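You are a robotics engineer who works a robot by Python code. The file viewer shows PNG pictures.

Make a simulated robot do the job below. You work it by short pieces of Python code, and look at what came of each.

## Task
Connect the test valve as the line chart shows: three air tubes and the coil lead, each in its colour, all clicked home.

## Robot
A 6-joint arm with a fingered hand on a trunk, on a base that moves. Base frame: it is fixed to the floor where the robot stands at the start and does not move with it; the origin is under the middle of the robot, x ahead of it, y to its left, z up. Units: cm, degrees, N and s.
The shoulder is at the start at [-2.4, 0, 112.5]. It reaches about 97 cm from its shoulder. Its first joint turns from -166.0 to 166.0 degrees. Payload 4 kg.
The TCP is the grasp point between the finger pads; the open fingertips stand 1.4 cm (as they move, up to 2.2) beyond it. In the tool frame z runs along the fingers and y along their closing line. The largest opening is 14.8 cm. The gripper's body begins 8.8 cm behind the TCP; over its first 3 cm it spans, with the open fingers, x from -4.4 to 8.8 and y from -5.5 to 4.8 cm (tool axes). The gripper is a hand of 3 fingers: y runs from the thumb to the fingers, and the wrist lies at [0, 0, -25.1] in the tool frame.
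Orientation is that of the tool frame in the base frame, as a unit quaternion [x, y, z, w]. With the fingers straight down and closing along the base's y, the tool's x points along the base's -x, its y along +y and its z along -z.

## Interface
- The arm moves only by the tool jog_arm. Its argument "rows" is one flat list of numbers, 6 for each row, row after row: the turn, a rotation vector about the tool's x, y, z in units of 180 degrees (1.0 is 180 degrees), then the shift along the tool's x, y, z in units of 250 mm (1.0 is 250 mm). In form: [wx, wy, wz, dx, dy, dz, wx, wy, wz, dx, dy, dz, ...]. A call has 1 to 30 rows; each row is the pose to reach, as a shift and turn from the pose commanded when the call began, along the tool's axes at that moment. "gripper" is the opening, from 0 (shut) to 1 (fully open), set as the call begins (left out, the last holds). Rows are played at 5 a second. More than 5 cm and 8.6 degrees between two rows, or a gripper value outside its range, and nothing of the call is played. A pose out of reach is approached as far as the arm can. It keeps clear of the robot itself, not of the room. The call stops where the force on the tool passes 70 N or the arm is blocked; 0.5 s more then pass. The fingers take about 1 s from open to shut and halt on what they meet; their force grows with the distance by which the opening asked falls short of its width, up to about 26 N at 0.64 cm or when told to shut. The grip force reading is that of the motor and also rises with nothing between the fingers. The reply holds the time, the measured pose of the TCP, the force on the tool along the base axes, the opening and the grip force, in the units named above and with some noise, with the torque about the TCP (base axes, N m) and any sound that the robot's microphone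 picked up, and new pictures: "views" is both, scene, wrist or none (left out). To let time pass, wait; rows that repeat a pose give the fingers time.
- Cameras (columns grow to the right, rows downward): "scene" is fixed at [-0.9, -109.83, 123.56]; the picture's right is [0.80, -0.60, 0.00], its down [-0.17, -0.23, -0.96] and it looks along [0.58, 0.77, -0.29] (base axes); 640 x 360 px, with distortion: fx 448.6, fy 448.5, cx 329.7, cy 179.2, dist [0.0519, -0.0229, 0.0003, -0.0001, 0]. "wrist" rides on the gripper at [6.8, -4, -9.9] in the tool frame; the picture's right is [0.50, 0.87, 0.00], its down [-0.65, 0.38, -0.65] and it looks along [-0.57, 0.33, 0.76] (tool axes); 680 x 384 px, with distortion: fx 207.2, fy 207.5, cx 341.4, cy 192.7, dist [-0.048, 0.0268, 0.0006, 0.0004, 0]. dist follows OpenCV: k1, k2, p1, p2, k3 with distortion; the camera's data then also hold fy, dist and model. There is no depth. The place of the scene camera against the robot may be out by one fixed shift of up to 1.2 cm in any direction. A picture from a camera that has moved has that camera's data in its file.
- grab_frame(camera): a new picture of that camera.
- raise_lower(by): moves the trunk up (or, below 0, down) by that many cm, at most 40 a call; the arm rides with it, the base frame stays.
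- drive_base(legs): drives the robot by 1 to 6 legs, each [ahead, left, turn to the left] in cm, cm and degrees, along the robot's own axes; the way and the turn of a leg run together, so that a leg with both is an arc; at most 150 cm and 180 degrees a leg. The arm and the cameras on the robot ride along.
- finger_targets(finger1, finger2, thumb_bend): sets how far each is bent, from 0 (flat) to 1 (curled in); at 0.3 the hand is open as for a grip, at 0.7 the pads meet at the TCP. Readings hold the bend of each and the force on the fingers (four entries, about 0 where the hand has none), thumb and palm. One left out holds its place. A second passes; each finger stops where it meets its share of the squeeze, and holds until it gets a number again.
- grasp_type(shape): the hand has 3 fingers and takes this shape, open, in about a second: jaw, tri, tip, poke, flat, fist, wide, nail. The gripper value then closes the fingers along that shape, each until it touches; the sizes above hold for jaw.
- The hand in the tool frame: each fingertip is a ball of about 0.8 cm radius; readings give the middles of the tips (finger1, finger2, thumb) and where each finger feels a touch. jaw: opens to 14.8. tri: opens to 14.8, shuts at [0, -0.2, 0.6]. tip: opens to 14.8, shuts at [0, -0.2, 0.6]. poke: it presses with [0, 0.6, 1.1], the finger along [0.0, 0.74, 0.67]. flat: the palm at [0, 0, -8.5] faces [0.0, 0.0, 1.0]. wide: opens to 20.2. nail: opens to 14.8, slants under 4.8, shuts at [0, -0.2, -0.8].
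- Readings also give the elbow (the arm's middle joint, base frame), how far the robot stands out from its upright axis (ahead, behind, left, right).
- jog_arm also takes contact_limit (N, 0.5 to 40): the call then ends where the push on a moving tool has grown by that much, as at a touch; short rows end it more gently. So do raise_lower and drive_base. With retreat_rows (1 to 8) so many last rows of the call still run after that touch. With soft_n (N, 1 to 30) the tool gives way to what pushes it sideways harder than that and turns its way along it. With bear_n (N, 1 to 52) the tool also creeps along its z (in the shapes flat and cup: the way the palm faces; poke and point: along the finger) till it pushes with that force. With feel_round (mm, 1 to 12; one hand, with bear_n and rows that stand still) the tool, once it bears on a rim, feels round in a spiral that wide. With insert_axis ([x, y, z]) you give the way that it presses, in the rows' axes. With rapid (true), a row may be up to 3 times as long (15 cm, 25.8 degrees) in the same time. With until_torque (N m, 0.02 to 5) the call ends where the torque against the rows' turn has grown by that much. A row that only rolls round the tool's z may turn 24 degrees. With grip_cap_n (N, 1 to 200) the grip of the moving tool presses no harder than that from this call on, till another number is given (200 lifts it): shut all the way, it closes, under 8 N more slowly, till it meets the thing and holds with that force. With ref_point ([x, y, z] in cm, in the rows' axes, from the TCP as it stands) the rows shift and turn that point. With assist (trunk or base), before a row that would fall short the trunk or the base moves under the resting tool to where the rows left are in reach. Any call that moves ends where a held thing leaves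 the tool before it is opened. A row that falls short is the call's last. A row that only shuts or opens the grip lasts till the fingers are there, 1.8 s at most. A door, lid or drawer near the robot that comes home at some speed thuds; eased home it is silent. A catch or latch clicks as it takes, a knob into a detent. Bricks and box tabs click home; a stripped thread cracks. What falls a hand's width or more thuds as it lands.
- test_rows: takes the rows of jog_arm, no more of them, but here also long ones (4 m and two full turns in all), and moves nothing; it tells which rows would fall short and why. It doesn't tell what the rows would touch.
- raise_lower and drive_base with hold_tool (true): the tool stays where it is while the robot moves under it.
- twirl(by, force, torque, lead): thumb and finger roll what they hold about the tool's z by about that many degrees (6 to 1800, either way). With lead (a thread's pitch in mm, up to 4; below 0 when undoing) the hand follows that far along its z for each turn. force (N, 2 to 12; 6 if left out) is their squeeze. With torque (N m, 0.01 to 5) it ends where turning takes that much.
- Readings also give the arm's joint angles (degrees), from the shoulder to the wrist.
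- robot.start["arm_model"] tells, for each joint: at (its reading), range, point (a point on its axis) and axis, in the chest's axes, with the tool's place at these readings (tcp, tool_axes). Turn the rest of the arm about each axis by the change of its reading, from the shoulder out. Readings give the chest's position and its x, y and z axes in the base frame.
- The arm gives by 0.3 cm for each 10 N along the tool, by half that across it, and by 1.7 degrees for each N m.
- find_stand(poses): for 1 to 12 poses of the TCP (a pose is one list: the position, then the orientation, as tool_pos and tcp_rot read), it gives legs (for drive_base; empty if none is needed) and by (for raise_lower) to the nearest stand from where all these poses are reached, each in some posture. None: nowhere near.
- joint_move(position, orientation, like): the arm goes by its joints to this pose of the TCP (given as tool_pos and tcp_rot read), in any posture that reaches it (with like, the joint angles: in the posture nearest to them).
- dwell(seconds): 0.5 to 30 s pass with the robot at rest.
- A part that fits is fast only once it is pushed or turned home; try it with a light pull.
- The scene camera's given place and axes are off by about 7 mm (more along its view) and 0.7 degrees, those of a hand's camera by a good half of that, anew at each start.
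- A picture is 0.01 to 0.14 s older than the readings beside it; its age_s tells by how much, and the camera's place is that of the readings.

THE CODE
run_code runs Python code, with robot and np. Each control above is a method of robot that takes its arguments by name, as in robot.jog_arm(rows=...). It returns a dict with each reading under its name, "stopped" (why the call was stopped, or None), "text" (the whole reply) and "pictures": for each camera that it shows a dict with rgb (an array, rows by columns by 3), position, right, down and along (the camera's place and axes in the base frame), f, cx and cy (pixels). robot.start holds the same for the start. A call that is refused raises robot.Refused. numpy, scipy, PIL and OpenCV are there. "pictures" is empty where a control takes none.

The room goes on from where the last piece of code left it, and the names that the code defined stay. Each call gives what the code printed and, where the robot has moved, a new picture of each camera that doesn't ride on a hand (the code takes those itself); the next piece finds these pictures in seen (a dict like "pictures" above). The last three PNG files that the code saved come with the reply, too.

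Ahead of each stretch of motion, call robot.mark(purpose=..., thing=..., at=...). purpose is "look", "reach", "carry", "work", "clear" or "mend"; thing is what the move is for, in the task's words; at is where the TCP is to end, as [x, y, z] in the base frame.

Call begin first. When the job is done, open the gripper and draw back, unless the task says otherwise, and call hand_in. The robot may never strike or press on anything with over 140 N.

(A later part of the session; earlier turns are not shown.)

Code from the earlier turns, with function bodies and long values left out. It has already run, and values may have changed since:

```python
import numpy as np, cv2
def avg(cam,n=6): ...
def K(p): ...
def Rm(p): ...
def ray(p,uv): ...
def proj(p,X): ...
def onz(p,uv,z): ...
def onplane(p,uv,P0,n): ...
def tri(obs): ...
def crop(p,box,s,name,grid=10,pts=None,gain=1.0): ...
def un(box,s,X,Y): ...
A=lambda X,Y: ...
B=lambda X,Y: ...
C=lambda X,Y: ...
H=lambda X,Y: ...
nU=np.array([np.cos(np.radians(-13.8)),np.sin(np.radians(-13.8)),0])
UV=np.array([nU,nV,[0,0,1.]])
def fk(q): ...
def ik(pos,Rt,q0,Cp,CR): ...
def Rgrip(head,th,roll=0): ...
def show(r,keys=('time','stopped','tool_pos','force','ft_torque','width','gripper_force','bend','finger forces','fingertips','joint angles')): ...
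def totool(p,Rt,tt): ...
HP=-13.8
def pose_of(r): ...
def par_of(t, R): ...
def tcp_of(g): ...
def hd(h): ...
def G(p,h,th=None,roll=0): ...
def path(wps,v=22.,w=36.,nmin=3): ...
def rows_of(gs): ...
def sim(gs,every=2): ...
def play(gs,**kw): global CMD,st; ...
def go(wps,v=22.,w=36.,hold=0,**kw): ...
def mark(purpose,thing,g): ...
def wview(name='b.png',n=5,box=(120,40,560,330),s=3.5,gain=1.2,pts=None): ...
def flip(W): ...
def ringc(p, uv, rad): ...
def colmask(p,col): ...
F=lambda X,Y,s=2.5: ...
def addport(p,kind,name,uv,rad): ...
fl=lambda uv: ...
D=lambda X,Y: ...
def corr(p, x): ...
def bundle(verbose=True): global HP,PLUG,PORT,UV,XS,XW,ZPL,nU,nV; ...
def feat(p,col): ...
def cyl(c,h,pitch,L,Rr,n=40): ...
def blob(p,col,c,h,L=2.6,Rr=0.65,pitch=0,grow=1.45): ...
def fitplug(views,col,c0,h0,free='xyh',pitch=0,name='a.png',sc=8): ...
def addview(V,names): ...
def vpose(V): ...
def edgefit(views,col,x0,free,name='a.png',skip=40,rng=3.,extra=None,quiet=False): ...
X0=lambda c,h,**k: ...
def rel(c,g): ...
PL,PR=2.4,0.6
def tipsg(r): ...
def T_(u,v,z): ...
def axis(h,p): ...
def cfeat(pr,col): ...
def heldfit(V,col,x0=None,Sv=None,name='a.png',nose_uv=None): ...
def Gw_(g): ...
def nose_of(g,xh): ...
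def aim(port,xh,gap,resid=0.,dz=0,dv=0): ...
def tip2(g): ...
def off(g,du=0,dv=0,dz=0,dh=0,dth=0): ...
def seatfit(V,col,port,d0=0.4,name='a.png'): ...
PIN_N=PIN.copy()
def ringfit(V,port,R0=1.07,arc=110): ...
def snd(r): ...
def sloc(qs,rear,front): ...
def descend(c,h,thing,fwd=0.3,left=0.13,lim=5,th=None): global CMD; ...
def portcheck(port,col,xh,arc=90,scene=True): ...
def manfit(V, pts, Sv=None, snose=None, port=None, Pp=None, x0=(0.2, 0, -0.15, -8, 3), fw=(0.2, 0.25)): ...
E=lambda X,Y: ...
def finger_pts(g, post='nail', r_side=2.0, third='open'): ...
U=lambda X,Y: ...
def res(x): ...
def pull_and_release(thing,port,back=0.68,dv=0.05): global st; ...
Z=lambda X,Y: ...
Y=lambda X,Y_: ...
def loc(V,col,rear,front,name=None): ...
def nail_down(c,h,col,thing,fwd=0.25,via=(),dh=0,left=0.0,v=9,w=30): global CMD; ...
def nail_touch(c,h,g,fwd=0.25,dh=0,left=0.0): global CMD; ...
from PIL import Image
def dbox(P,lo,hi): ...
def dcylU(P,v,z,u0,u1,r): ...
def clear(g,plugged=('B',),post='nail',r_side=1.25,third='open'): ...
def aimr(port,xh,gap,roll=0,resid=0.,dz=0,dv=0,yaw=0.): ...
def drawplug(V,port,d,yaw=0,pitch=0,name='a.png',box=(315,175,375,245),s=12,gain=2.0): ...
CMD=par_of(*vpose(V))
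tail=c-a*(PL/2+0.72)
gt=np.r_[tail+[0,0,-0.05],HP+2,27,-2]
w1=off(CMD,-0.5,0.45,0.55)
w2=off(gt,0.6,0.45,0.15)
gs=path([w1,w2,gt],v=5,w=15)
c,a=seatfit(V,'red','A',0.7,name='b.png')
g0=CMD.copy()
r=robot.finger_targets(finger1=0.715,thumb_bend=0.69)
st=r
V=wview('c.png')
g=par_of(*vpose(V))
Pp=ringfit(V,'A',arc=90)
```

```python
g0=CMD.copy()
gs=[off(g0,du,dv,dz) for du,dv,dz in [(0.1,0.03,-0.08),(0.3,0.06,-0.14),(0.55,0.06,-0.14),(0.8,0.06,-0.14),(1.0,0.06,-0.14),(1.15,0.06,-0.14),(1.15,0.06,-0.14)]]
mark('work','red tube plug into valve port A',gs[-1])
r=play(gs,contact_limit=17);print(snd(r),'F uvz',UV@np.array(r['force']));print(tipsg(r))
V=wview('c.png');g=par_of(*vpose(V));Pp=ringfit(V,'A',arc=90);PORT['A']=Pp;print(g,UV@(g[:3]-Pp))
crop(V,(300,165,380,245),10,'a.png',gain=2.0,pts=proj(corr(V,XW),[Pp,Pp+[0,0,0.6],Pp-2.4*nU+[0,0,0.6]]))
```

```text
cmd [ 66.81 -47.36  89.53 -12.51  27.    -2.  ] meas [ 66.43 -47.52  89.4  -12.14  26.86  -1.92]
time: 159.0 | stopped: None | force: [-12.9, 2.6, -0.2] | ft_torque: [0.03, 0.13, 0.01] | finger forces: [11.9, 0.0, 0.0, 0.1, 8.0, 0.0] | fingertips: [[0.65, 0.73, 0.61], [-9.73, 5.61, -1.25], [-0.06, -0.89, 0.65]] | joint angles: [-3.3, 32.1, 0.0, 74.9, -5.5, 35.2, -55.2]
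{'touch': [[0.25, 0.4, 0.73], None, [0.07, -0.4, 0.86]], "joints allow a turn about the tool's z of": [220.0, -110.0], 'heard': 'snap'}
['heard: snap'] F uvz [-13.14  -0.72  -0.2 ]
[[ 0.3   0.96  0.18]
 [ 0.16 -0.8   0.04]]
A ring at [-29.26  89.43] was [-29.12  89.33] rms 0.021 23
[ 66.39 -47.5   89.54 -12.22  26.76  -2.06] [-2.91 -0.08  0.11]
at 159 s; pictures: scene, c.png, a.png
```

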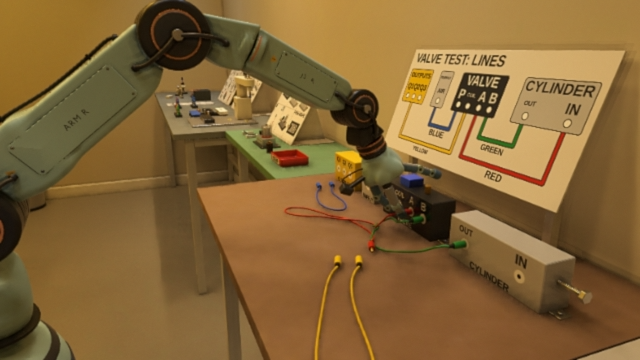

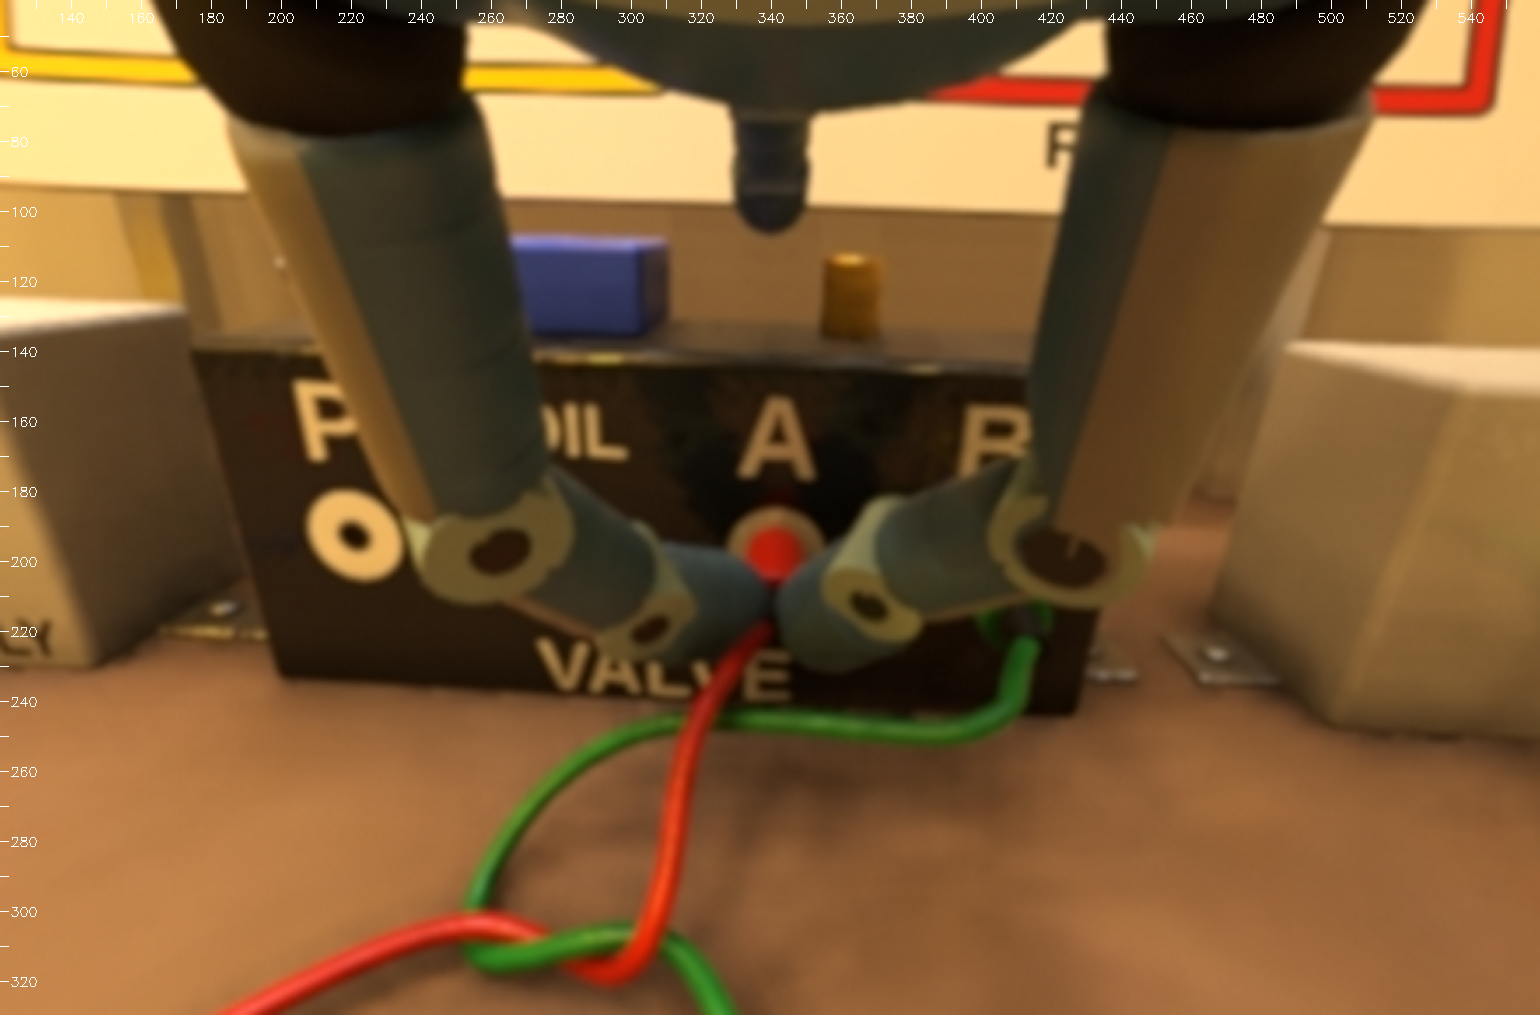

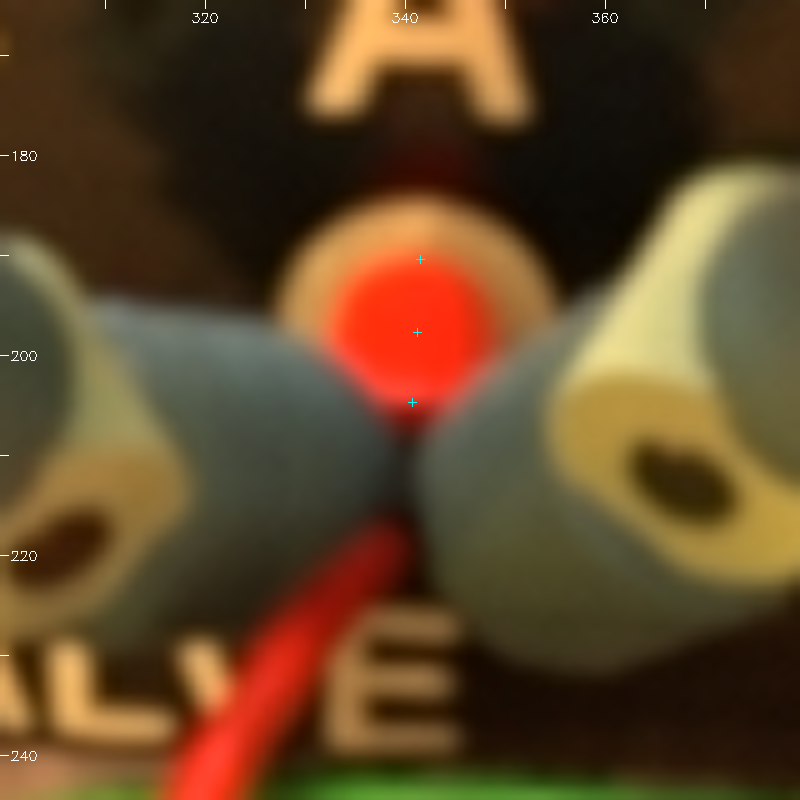

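```python
pull_and_release('red tube plug in valve port A','A',back=0.7,dv=0.05)
V=wview('c.png',box=(0,0,680,384),s=2.2);Pp=ringfit(V,'A',arc=90);PORT['A']=Pp;seatfit(V,'red','A',0.0,name='b.png')
S=avg('scene',10);crop(S,(270,190,480,300),7,'s.png',gain=1.2)
```

```text
cmd [ 66.15 -47.14  89.53 -12.51  27.    -2.  ] meas [ 66.25 -47.26  89.38 -12.1   27.45  -2.02]
time: 160.3 | stopped: None | force: [1.7, -1.3, -0.3] | ft_torque: [-0.06, -0.02, -0.05] | finger forces: [4.9, 0.0, 0.0, 0.0, 6.0, 0.0] | fingertips: [[0.55, 0.56, 0.48], [-9.73, 5.61, -1.25], [0.08, -1.02, 0.65]] | joint angles: [-3.5, 31.4, 0.0, 76.4, -5.9, 33.8, -54.6]
{'touch': [[0.43, 0.24, 0.77], None, [0.23, -0.54, 0.83]], "joints allow a turn about the tool's z of": [220.0, -110.0]}
[] pull F uvz [ 1.97 -0.83 -0.3 ]
time: 161.2 | bend: [0.61, 0.03, 0.59] | finger forces: [0.0, 0.0, 0.0, 0.0, 0.0, 0.0]
{'mean force': [0.4, -0.17, 0.29]}
A ring at [-29.24  89.39] was [-29.26  89.43] rms 0.011 23
front-port [-0.03  0.01 -0.02] yaw,pitch -1.3 2.8
at 161 s; pictures: scene, c.png, b.png, s.png
```

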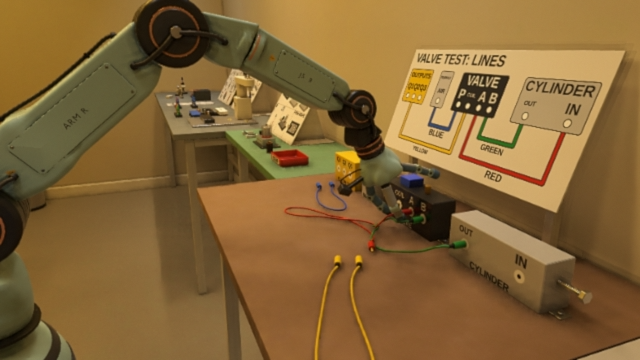

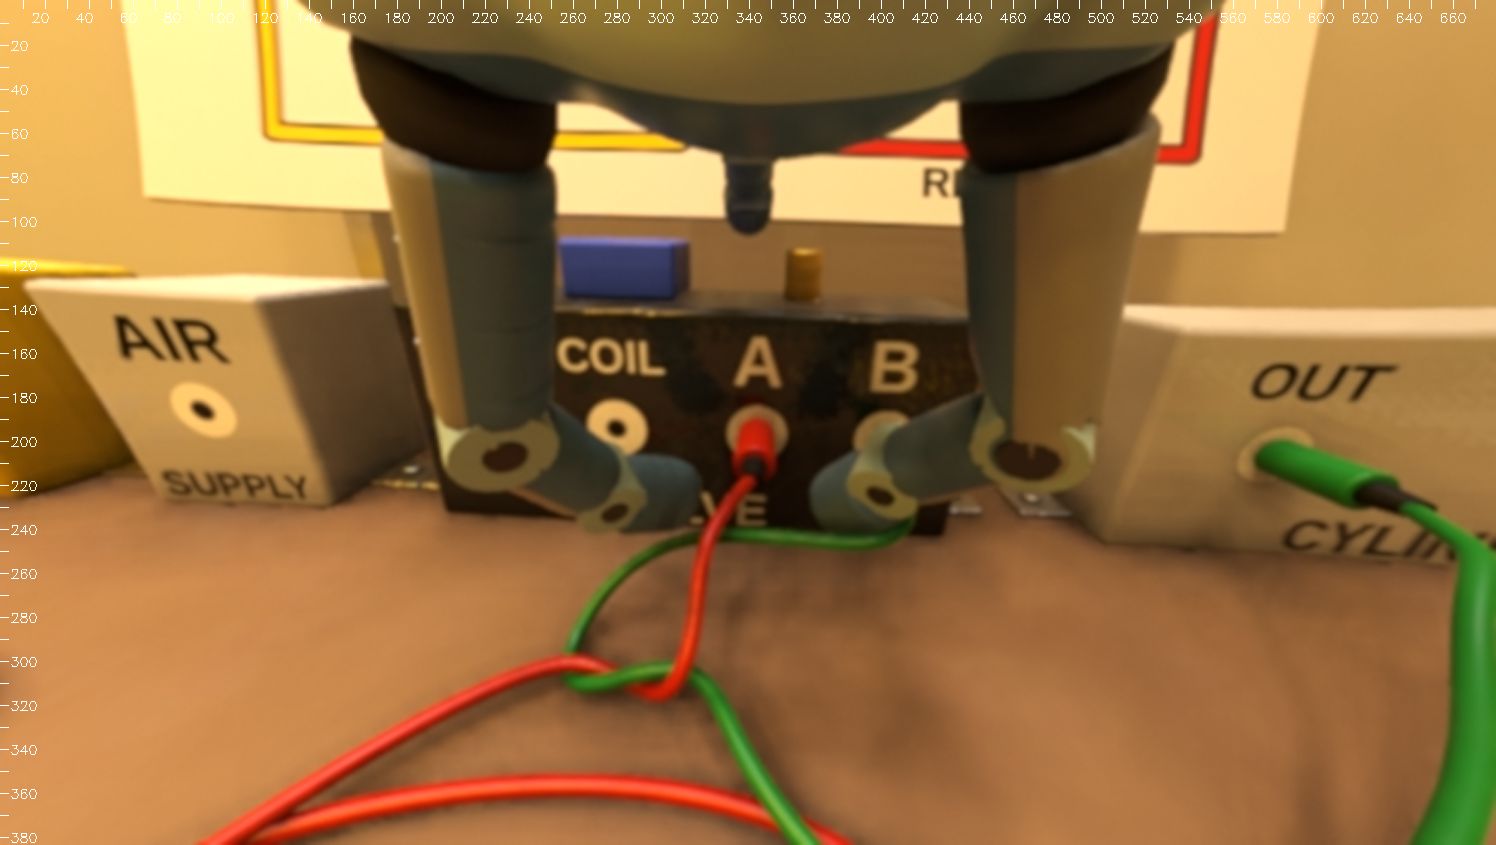

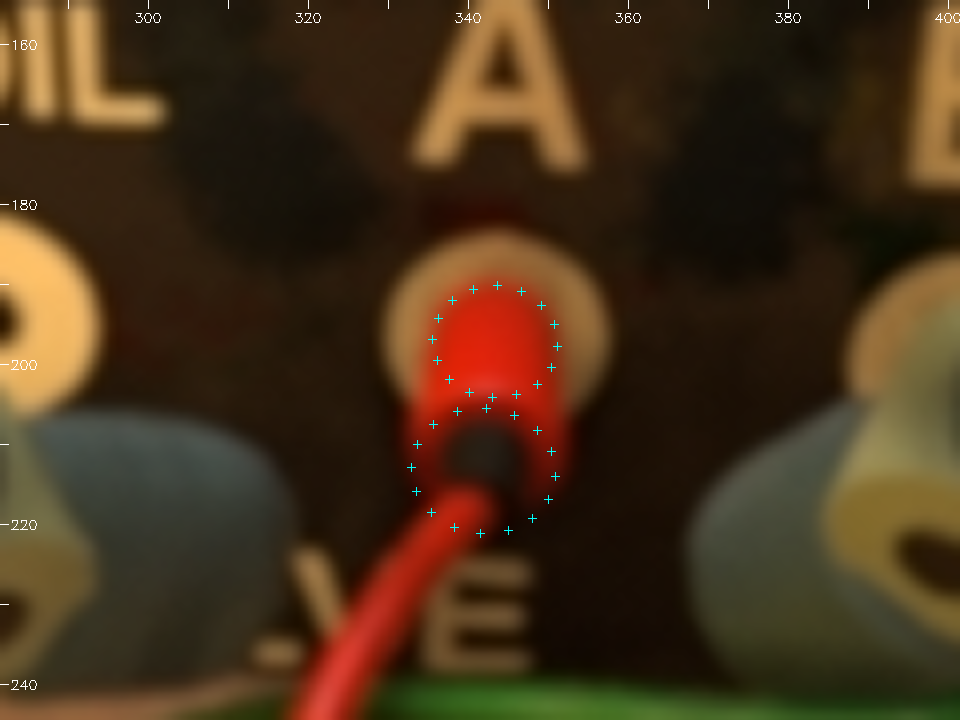

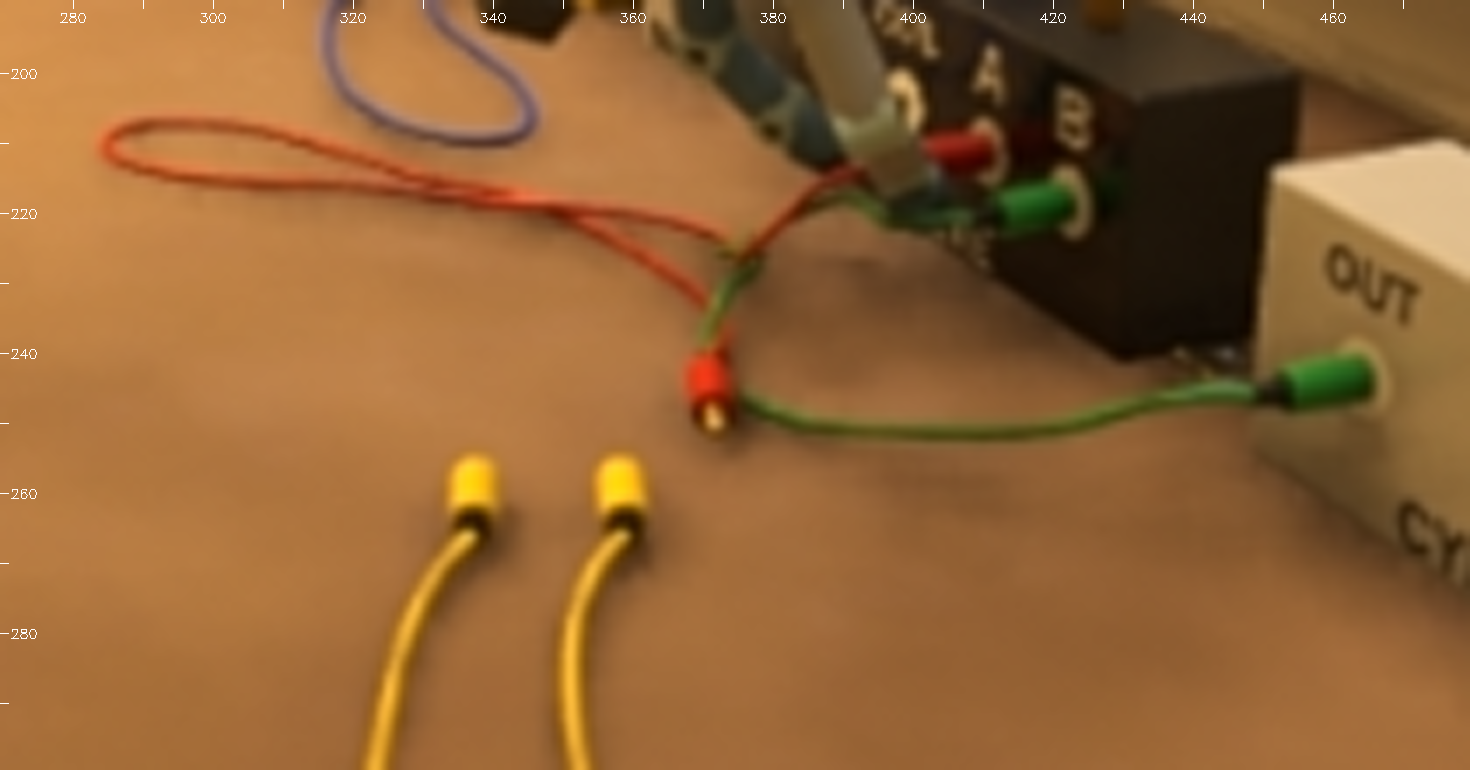

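```python
qs=corr(S,XS)
crop(S,(345,222,405,262),22,'a.png',gain=1.4)
def topview(q,img,u0,u1,v0,v1,z,name,s=25,gain=1.2,pts=None):
    us=np.arange(u1,u0,-1/s);vs=np.arange(v1,v0,-1/s);U,Vv=np.meshgrid(us,vs,indexing='ij')
    P=(np.stack([U.ravel(),Vv.ravel(),np.full(U.size,z)],1))@UV
    uv=proj(q,P).astype(np.float32);im=cv2.remap(np.clip(np.array(img,float)*gain,0,255).astype(np.uint8),uv[:,0].reshape(U.shape),uv[:,1].reshape(U.shape),cv2.INTER_CUBIC)
    im=np.ascontiguousarray(im)
    for u in range(int(np.ceil(u0/2))*2,int(u1),2): cv2.putText(im,str(u),(2,int((u1-u)*s)+4),0,0.45,(255,255,255),1)
    for v in range(int(np.ceil(v0/2))*2,int(v1),2): cv2.putText(im,str(v),(int((v1-v)*s)-14,12),0,0.4,(255,255,255),1)
    if pts is not None:
        for p in pts: cv2.circle(im,(int((v1-p[1])*s),int((u1-p[0])*s)),int(p[2]*s) if len(p)>2 else 3,(0,255,255),1)
    Image.fromarray(im).save(name)
topview(qs,S['rgb'],48,80,-58,-20,85.4,'b.png')
print(sloc(qs,(370.7,242),(371.2,247.5)))
```

```text
(array([ 55.75, -50.32,  85.71]), np.float64(-129.9453715047563))
at 161 s; pictures: a.png, b.png
```

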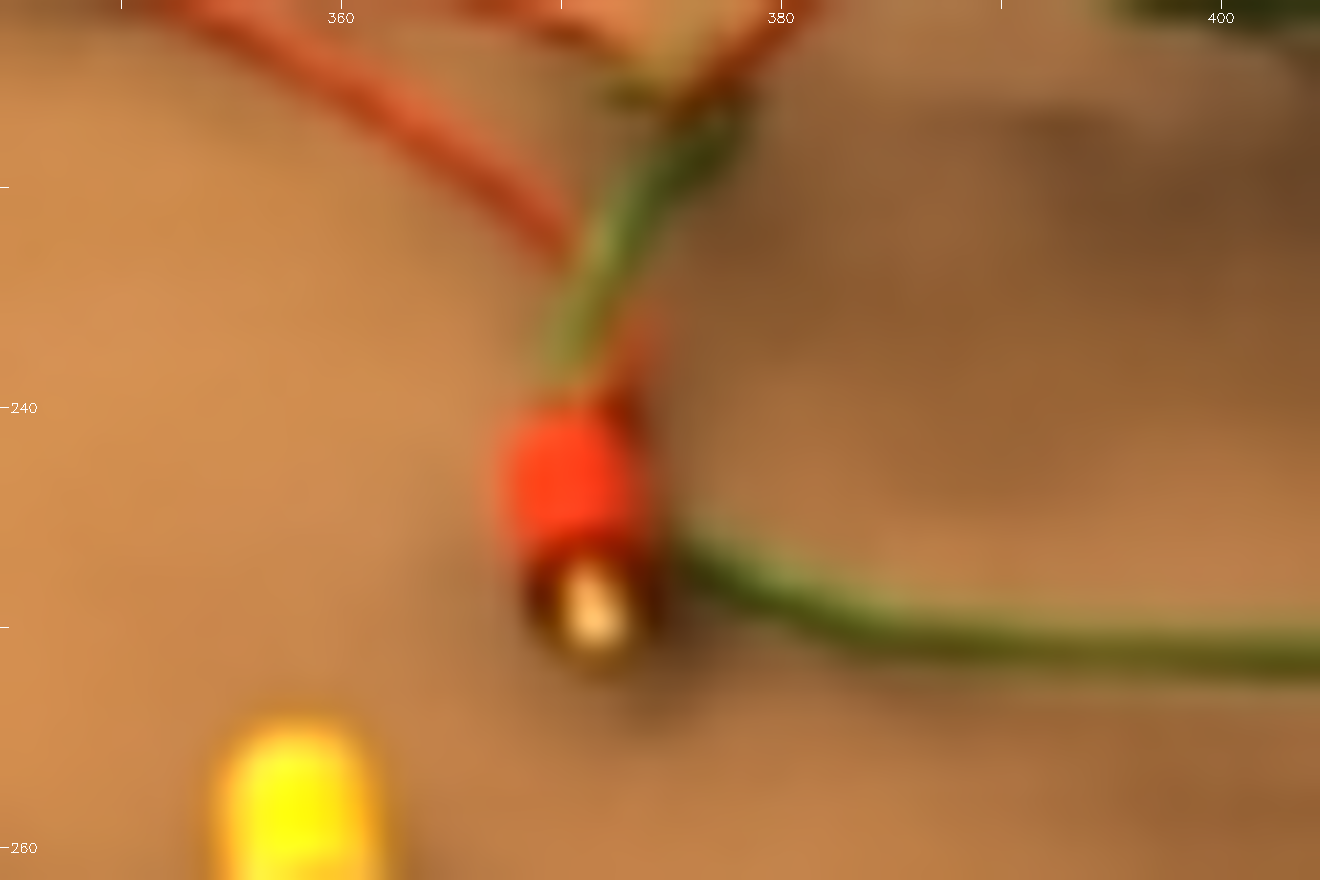

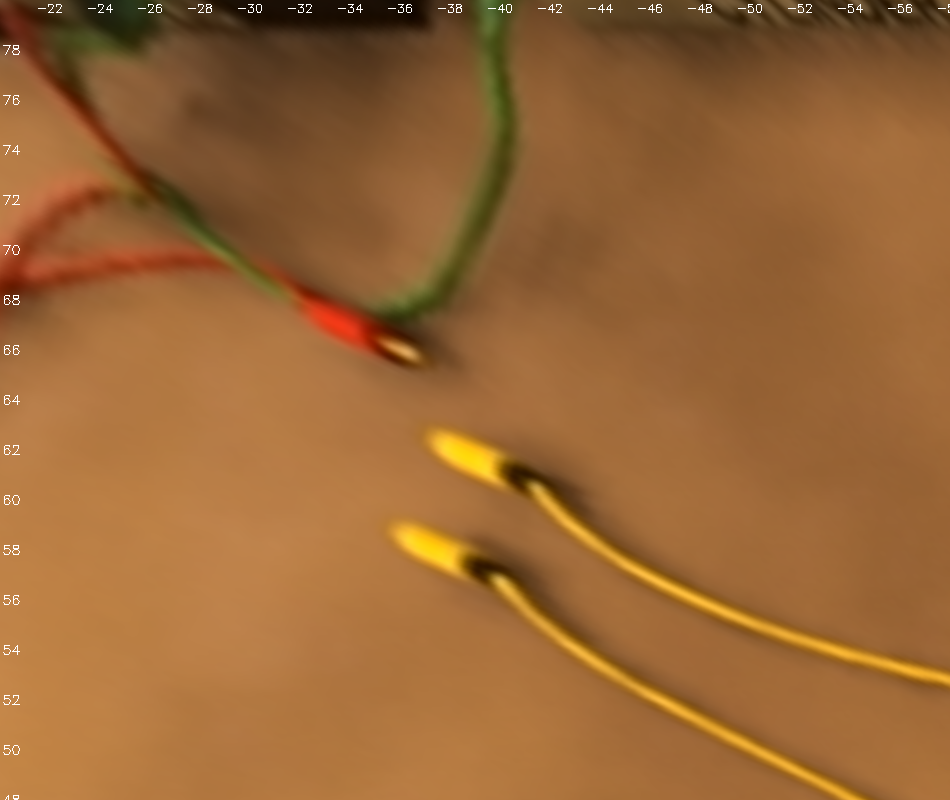

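```python
old=tcp_of(CMD);PIN=PIN_N;CMD=par_of(*old);print(CMD,UV@CMD[:3])
c,h=np.array([55.6,-50.5,85.71]),-128.
hov=G(c-0.8*hd(h),h);hov[2]=90.6
wps=[off(CMD,-0.3,0,2.0),np.r_[T_(73,-30.3,94.2),-35,30,0],np.r_[T_(69,-33,93.6),-85,32,0],hov]
gs=path(wps,v=14,w=40);print(len(gs));sim(gs,3)
k=7
print([clear(g_,('A','B'),'std',2.8) for g_ in gs[:k]],(UV@gs[k-1][:3]),gs[k-1][3])
mark('clear','red tube plug in valve port A',gs[k-1]);r=play(gs[:k])
mark('reach','second red tube plug',hov);r=play(gs[k:],gripper=2.4/14.8);show(r,('width','bend','shape'))
V=wview('c.png',box=(160,100,520,384),s=4)
```

```text
[ 65.41 -46.93  90.71 -12.51  27.    -2.  ] [ 75.08 -29.04  90.71]
19
0 [ 65.4 -46.9  90.9 -12.5  27.   -2. ] [ -4.  31.   0.  76.  -6.  35. -54.] 0.0
3 [ 64.  -47.2  94.  -23.8  28.7  -0.7] [ -5.  27.   0.  79. -15.  36. -36.] 0.0
6 [ 61.9 -48.1  94.2 -47.3  30.8   0. ] [ -8.  26.   0.  80. -32.  43.   2.] 0.0
9 [ 59.7 -48.9  93.9 -70.9  31.8   0. ] [-10.  29.   0.  76. -38.  56.  27.] 0.0
12 [ 57.9 -49.4  93.3 -94.5  32.    0. ] [-11.  35.   0.  67. -36.  72.  44.] 0.0
15 [  56.5  -49.8   91.5 -118.1   32.     0. ] [ -9.  43.   0.  55. -31.  86.  60.] 0.0
18 [  56.1  -49.9   90.6 -128.    32.     0. ] [ -8.  46.   0.  49. -28.  92.  66.] 0.0
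[{'th-Bt': 0.27}, {}, {}, {}, {}, {}, {}] [ 71.98 -31.01  94.16] -47.28221524009209
cmd [ 61.91 -48.06  94.16 -47.28  30.77   0.  ] meas [ 61.97 -48.24  94.06 -46.91  31.2    0.06]
time: 163.2 | stopped: None | force: [0.3, 0.2, -0.4] | ft_torque: [-0.02, -0.01, -0.02] | finger forces: [0.0, 0.0, 0.1, 0.0, 0.0, 0.0] | fingertips: [[2.26, 1.3, 0.62], [-9.73, 5.61, -1.25], [-0.07, -2.58, 0.61]] | joint angles: [-8.1, 26.3, 0.0, 80.9, -32.9, 42.0, 1.9]
{"joints allow a turn about the tool's z of": [170.0, -170.0]}
cmd [  56.09  -49.87   90.6  -128.     32.      0.  ] meas [  56.01  -49.97   90.42 -127.27   31.89    0.22]
time: 166.0 | stopped: None | force: [-0.3, 0.3, 0.1] | ft_torque: [-0.04, 0.0, -0.03] | finger forces: [0.0, 0.1, 0.0, 0.0, 0.0, 0.1] | fingertips: [[1.15, 0.61, -1.13], [-1.2, 0.78, -1.25], [-0.07, -1.79, -1.03]] | joint angles: [-8.2, 45.9, 0.0, 50.2, -28.3, 90.9, 66.1]
{"joints allow a turn about the tool's z of": [100.0, -230.0]}
width: 2.21 | bend: [0.73, 0.73, 0.57] | shape: nail
{"joints allow a turn about the tool's z of": [100.0, -230.0]}
at 166 s; pictures: scene, c.png
```

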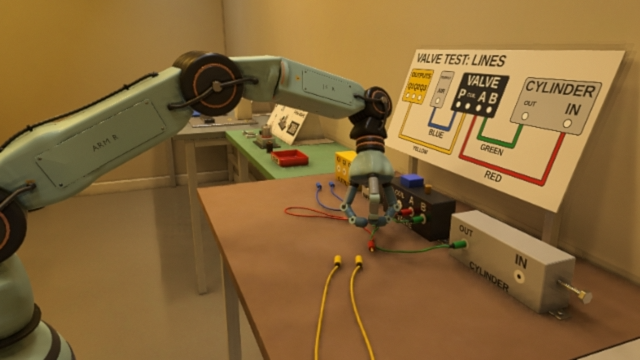

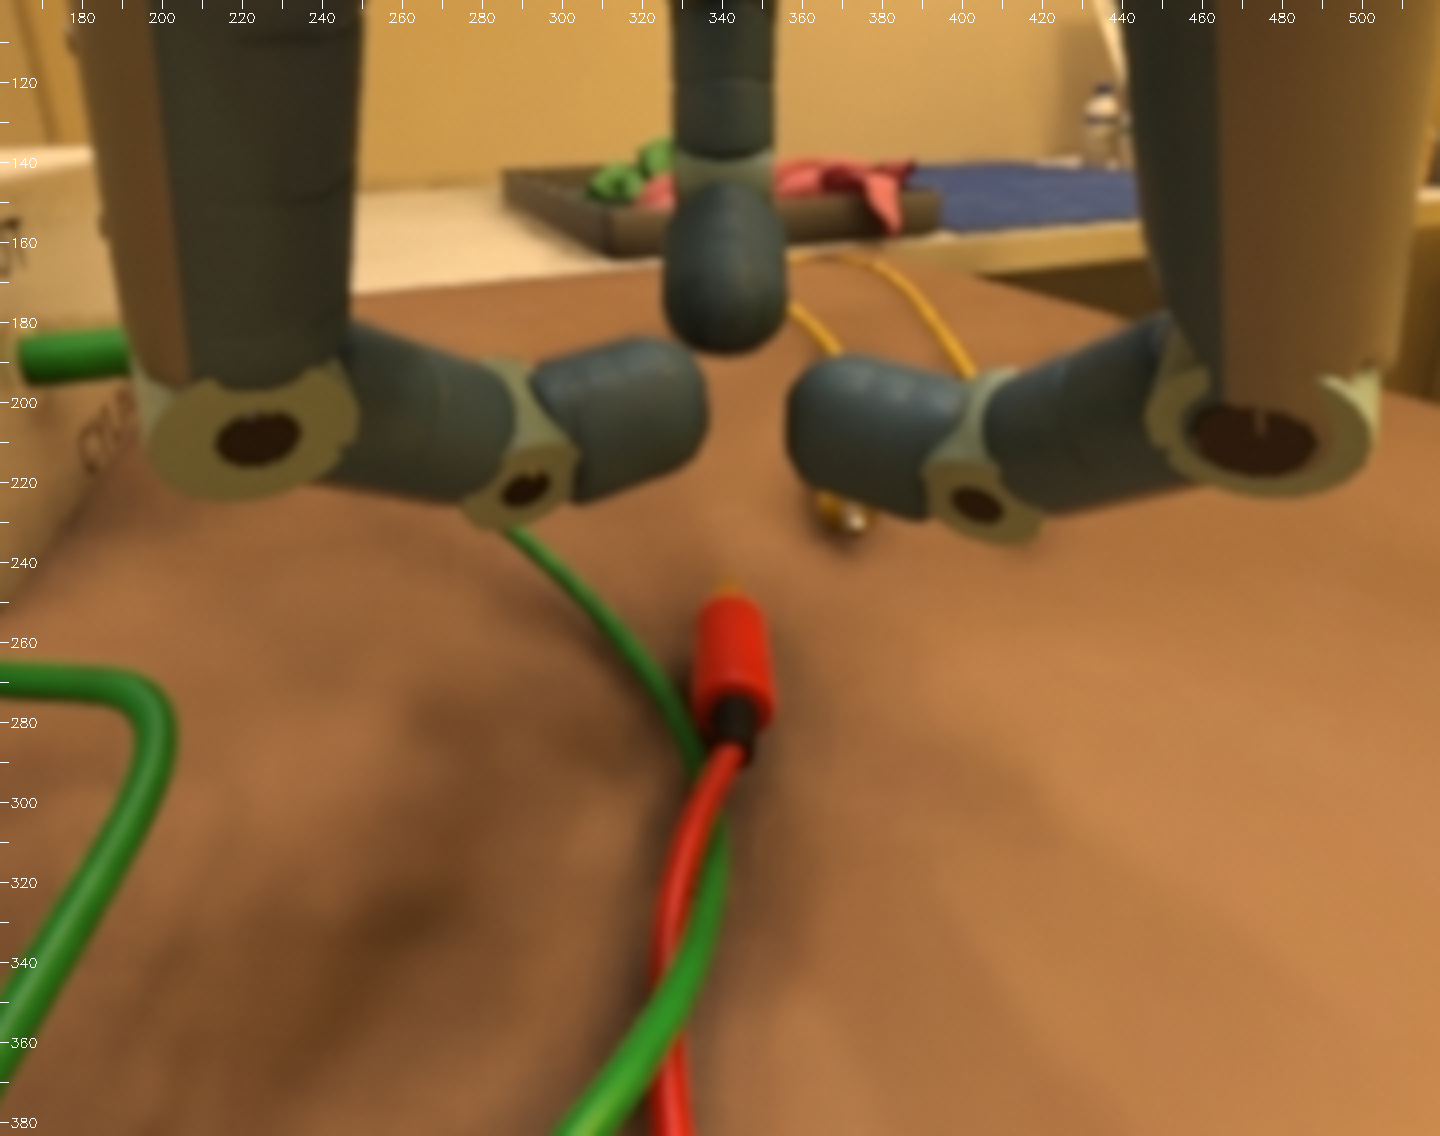

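```python
c,h=loc(V,'red',(343,276),(342,254),name='a.png');q=corr(V,XW);print(c,h,UV@c)
S=avg('scene',10)
c2,h2,x=edgefit([V],'red',X0(c,h),'xyhp',name=None)
print('tri nose',tri([(q,np.array([342,245.5])),(corr(S,XS),np.array([371.5,249.5]))]),c+hd(h)*(1.2+1.3))
for uv in [(290,234),(300,242.5),(310,253),(320,265),(328,277),(334,290),(339,310)]:
    p=onz(q,uv,85.31);print(uv,rel(p,np.r_[c,h]).round(2))
g=par_of(*vpose(V));print(g,rel(c,g));print(tipsg(st))
crop(S,(345,222,405,262),16,'b.png',gain=1.4,pts=proj(corr(S,XS),[c+hd(h)*1.2,c+hd(h)*2.55,c-hd(h)*1.2+[0,0,0.6]]))
```

```text
red {'p': 0.0, 'L': 2.4, 'R': 0.6, 'x': 55.55, 'y': -50.37, 'z': 85.71, 'h': -127.49} rms 0.55 50
[ 55.55 -50.37  85.71] -127.48792364135579 [ 66.39 -34.84  85.71]
red {'p': 2.43, 'L': 2.4, 'R': 0.6, 'x': 55.58, 'y': -50.33, 'z': 85.71, 'h': -127.71} rms 0.53 49
tri nose (array([ 54.14, -52.23,  85.85]), [0.014350338850905345, 0.014350338850917608]) [ 54.02 -52.35  85.71]
(290, 234) [ 5.1   4.73 -0.4 ]
(300, 242.5) [ 3.65  3.55 -0.4 ]
(310, 253) [ 2.13  2.5  -0.4 ]
(320, 265) [ 0.67  1.6  -0.4 ]
(328, 277) [-0.57  0.97 -0.4 ]
(334, 290) [-1.71  0.55 -0.4 ]
(339, 310) [-3.14  0.25 -0.4 ]
[  55.97  -49.91   90.47 -127.28   31.7     0.2 ] [ 0.62 -0.06 -4.76]
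[[-0.17  1.1   0.28]
 [-0.24 -1.59  0.12]]
at 166 s; pictures: a.png, b.png
```

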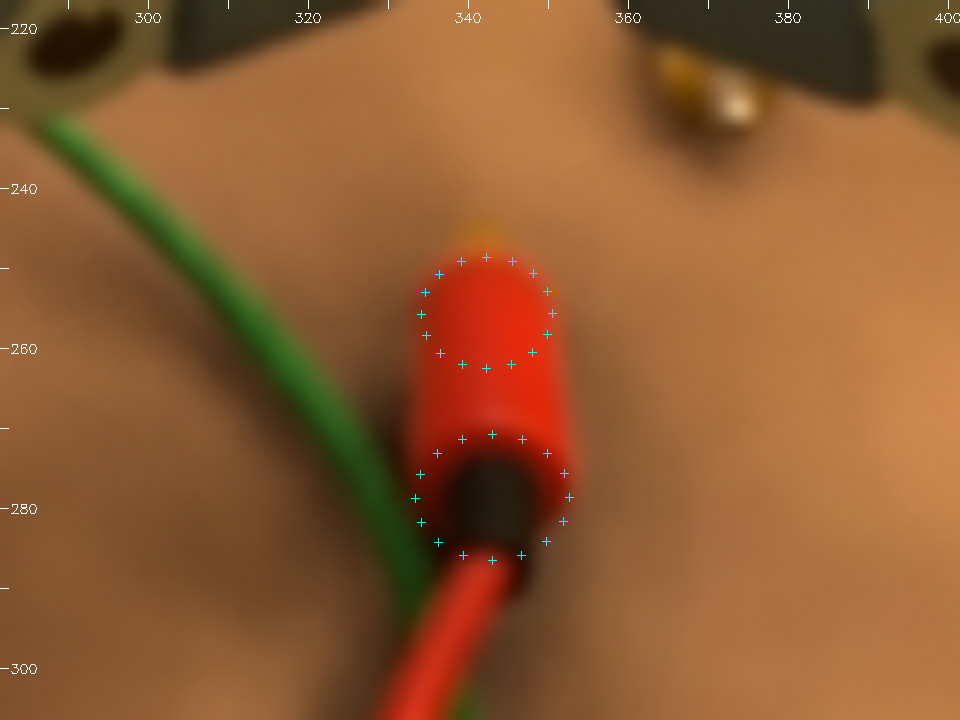

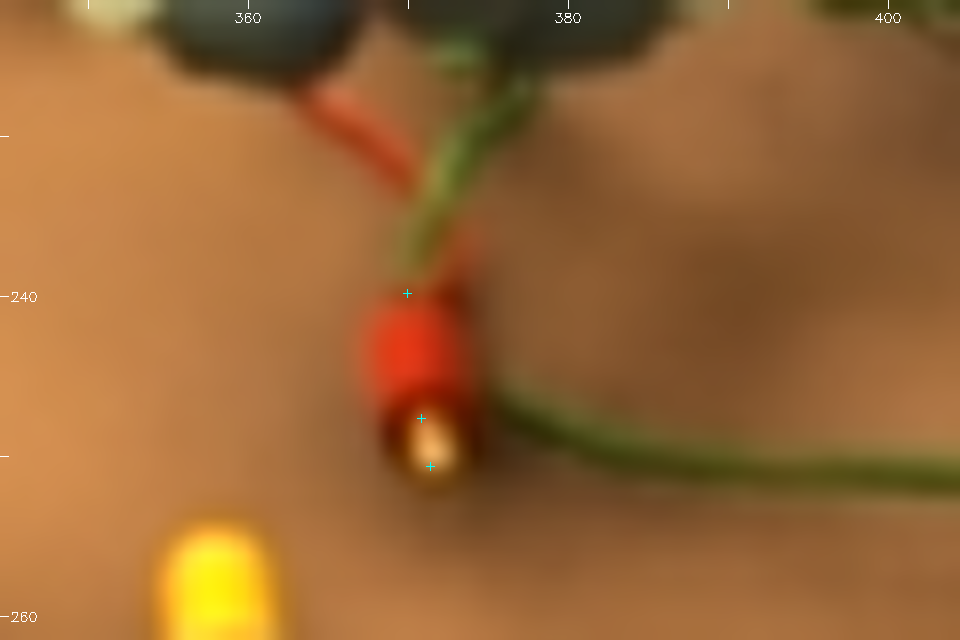

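```python
tgt=G(c-0.5*hd(h)+0.05*hd(h+90),h);tgt[2]=85.7;mark('reach','second red tube plug',tgt)
up=tgt.copy();up[2]=87.7
r=go([up],v=4,gripper=3.1/14.8);show(r,('width','bend'));print(tipsg(r))
V=wview(name='a.png',box=(200,130,480,330),s=5,gain=1.4)
c,h,x=edgefit([V],'red',X0(c,h),'xyh',name=None);g=par_of(*vpose(V));print('plug rel',rel(c,g),h-g[3])
```

```text
cmd [  55.89  -50.     87.7  -127.49   32.      0.  ] meas [  55.96  -49.97   87.49 -127.27   31.89    0.22]
time: 167.9 | stopped: None | force: [-0.6, 0.0, 0.0] | ft_torque: [-0.02, -0.02, -0.01] | finger forces: [0.0, 0.0, 0.1, 0.1, 0.0, 0.1] | fingertips: [[2.0, 1.18, -0.78], [-2.04, 1.18, -0.82], [-0.03, -2.23, -0.79]] | joint angles: [-8.0, 47.4, 0.0, 52.3, -28.4, 87.6, 67.6]
{"joints allow a turn about the tool's z of": [100.0, -240.0]}
width: 3.01 | bend: [0.67, 0.66, 0.55]
{"joints allow a turn about the tool's z of": [100.0, -240.0]}
[[-0.36  2.02 -0.25]
 [-0.32 -1.95 -0.21]]
red {'p': 0.0, 'L': 2.4, 'R': 0.6, 'x': 55.46, 'y': -50.46, 'z': 85.71, 'h': -127.46} rms 0.59 50
plug rel [ 0.6  -0.11 -1.8 ] -0.15102904329953049
at 168 s; pictures: scene, a.png
```

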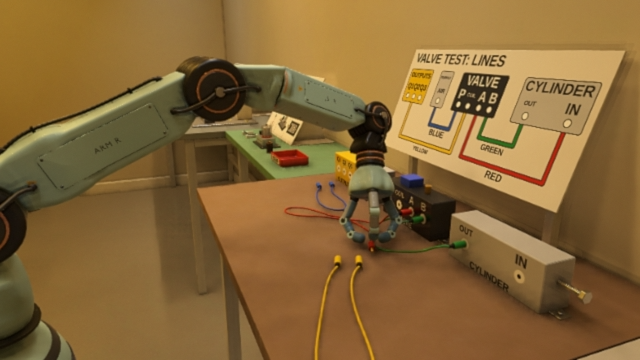

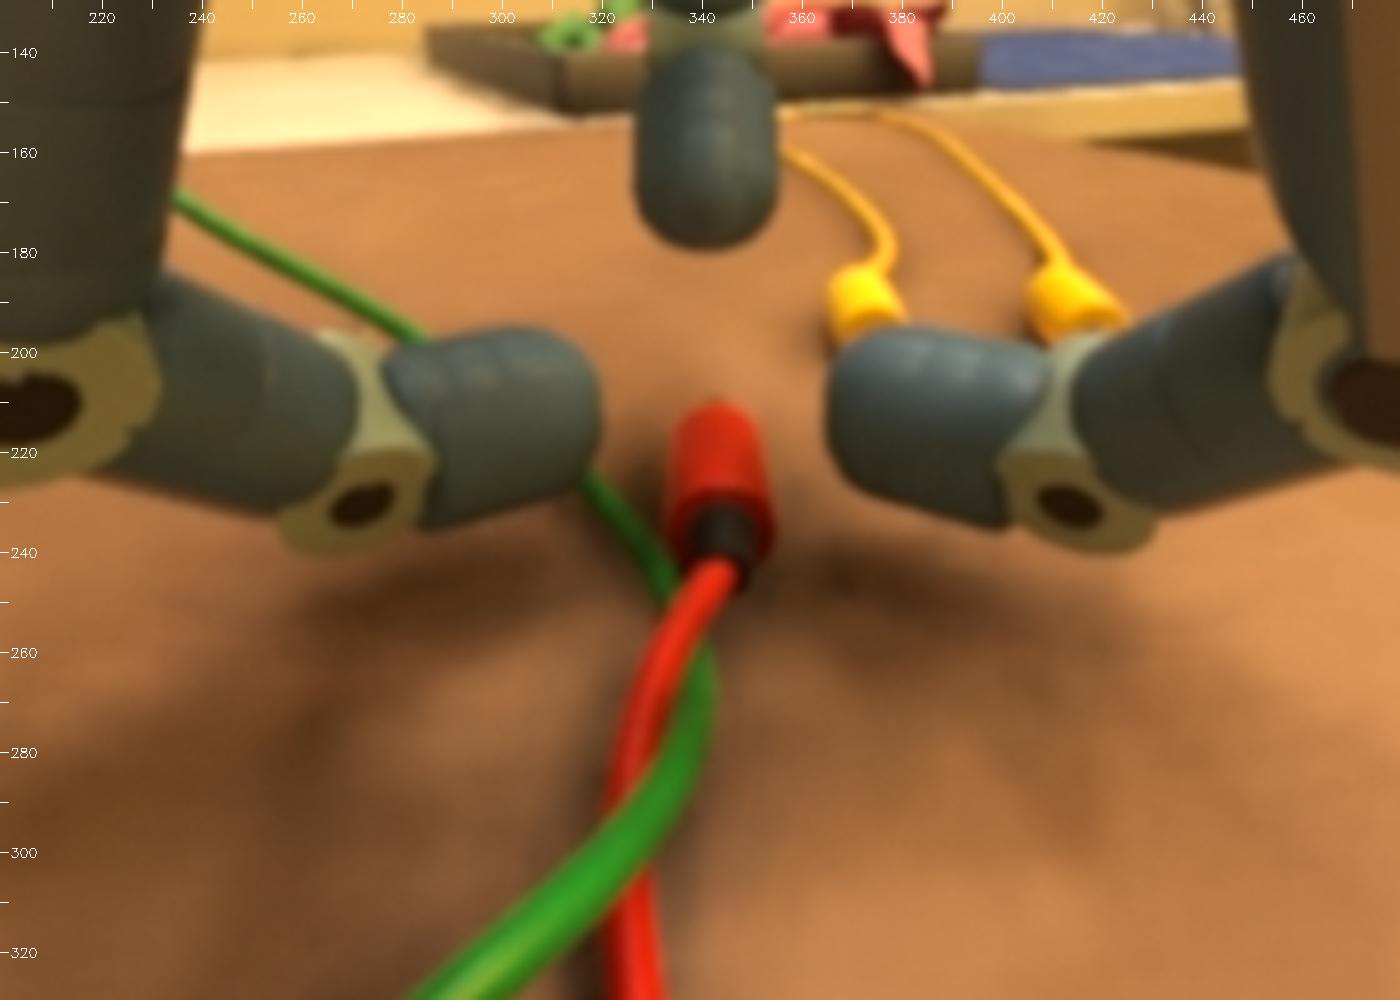

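```python
V,g=nail_touch(c,h,g,fwd=0.55,left=-0.03)
print(st['finger forces'],CMD)
```

```text
cmd [  55.82  -50.04   85.7  -127.46   32.      0.  ] meas [  55.8   -50.12   86.07 -127.2    32.16   -0.03]
time: 169.8 | stopped: stopped in row 7: the force on the tool changed by as much as was asked; the commanded pose now lies on the row's line, as far along as the tool got | force: [-0.9, 0.1, 0.9] | ft_torque: [0.05, -0.04, 0.03] | finger forces: [0.0, 0.0, 0.0, 0.0, 0.6, 0.1] | fingertips: [[2.2, 1.09, -0.77], [-2.04, 1.18, -0.82], [-0.03, -2.23, -0.79]] | joint angles: [-7.9, 48.2, 0.0, 52.9, -28.5, 86.6, 68.1]
{'touch': [None, None, [0.41, -4.67, -0.74]], "joints allow a turn about the tool's z of": [100.0, -240.0], 'stopped in row 7': "the force on the tool changed by as much as was asked; the commanded pose now lies on the row's line, as far along as the tool got"}
[None, None, [0.41, -4.67, -0.74]] [[-0.54  2.04 -0.38]
 [-0.32 -1.95 -0.21]]
[  55.66  -50.13   86.18 -127.26   31.96    0.06] plug rel [ 0.38  0.03 -0.47]
[0.0, 0.0, 0.0, 0.0, 0.6, 0.1] [  55.8   -50.12   86.07 -127.2    32.16   -0.03]
at 170 s; pictures: scene, b.png
```

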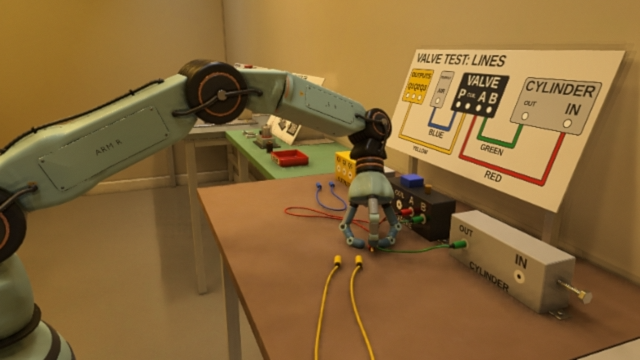

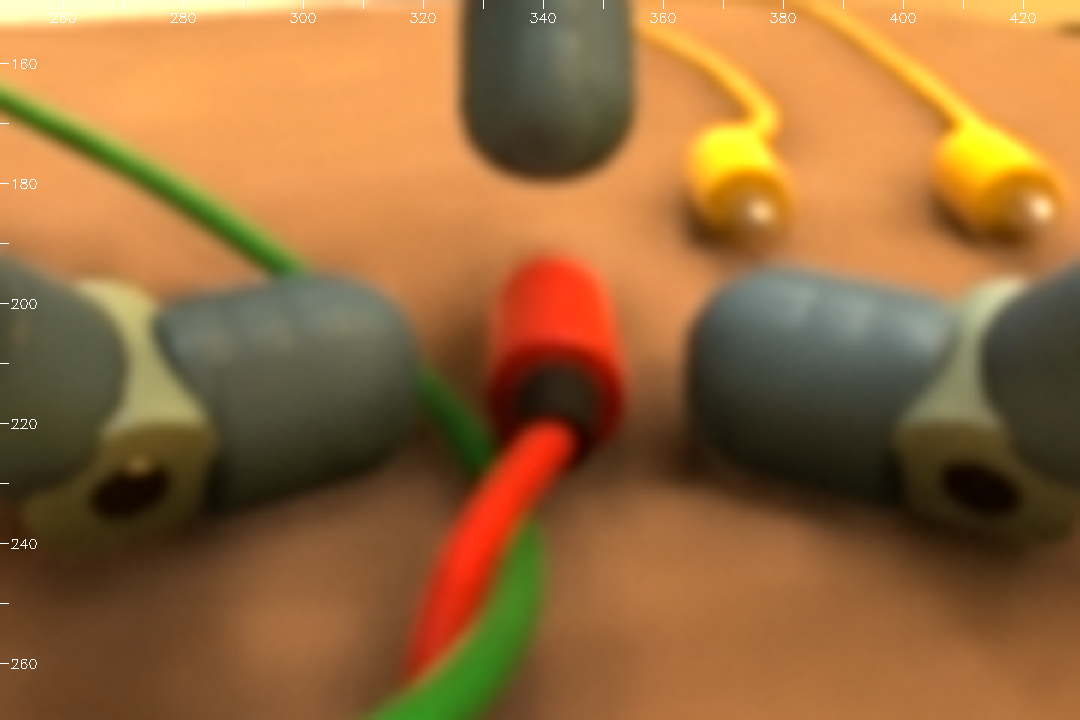

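```python
g0=CMD.copy()
gs=[off(g0,dz=-d) for d in (0.08,0.16,0.22,0.27,0.27)]
r=play(gs,gripper=0.8/14.8,grip_cap_n=17);show(r,('width','gripper_force','bend'));print(tipsg(r))
V=wview('a.png',box=(250,150,430,270),s=6,gain=1.7)
```

```text
cmd [  55.8   -50.12   85.8  -127.2    32.16   -0.03] meas [  55.89  -50.05   86.44 -127.29   32.09    0.07]
time: 171.9 | stopped: stopped in row 5: the held thing left the tool; the commanded pose is now the measured one | force: [0.0, -1.0, 6.7] | ft_torque: [0.03, -0.06, -0.03] | finger forces: [6.4, 0.1, 0.1, 0.1, 0.0, 0.0] | fingertips: [[0.62, 0.8, -0.95], [-1.01, 0.62, -0.8], [-0.02, -1.1, -0.84]] | joint angles: [-8.0, 48.3, 0.0, 52.2, -28.5, 87.1, 68.0]
{'touch': [[0.44, 0.27, -0.32], None, None], "joints allow a turn about the tool's z of": [100.0, -240.0], 'stopped in row 5': 'the held thing left the tool; the commanded pose is now the measured one'}
width: 0.76 | gripper_force: 0.1 | bend: [0.74, 0.73, 0.61]
{'touch': [[0.44, 0.27, -0.32], None, None], "joints allow a turn about the tool's z of": [100.0, -240.0], 'stopped in row 5': 'the held thing left the tool; the commanded pose is now the measured one'}
[[ 0.4   1.    0.43]
 [ 0.12 -0.96  0.12]]
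at 172 s; pictures: scene, a.png
```

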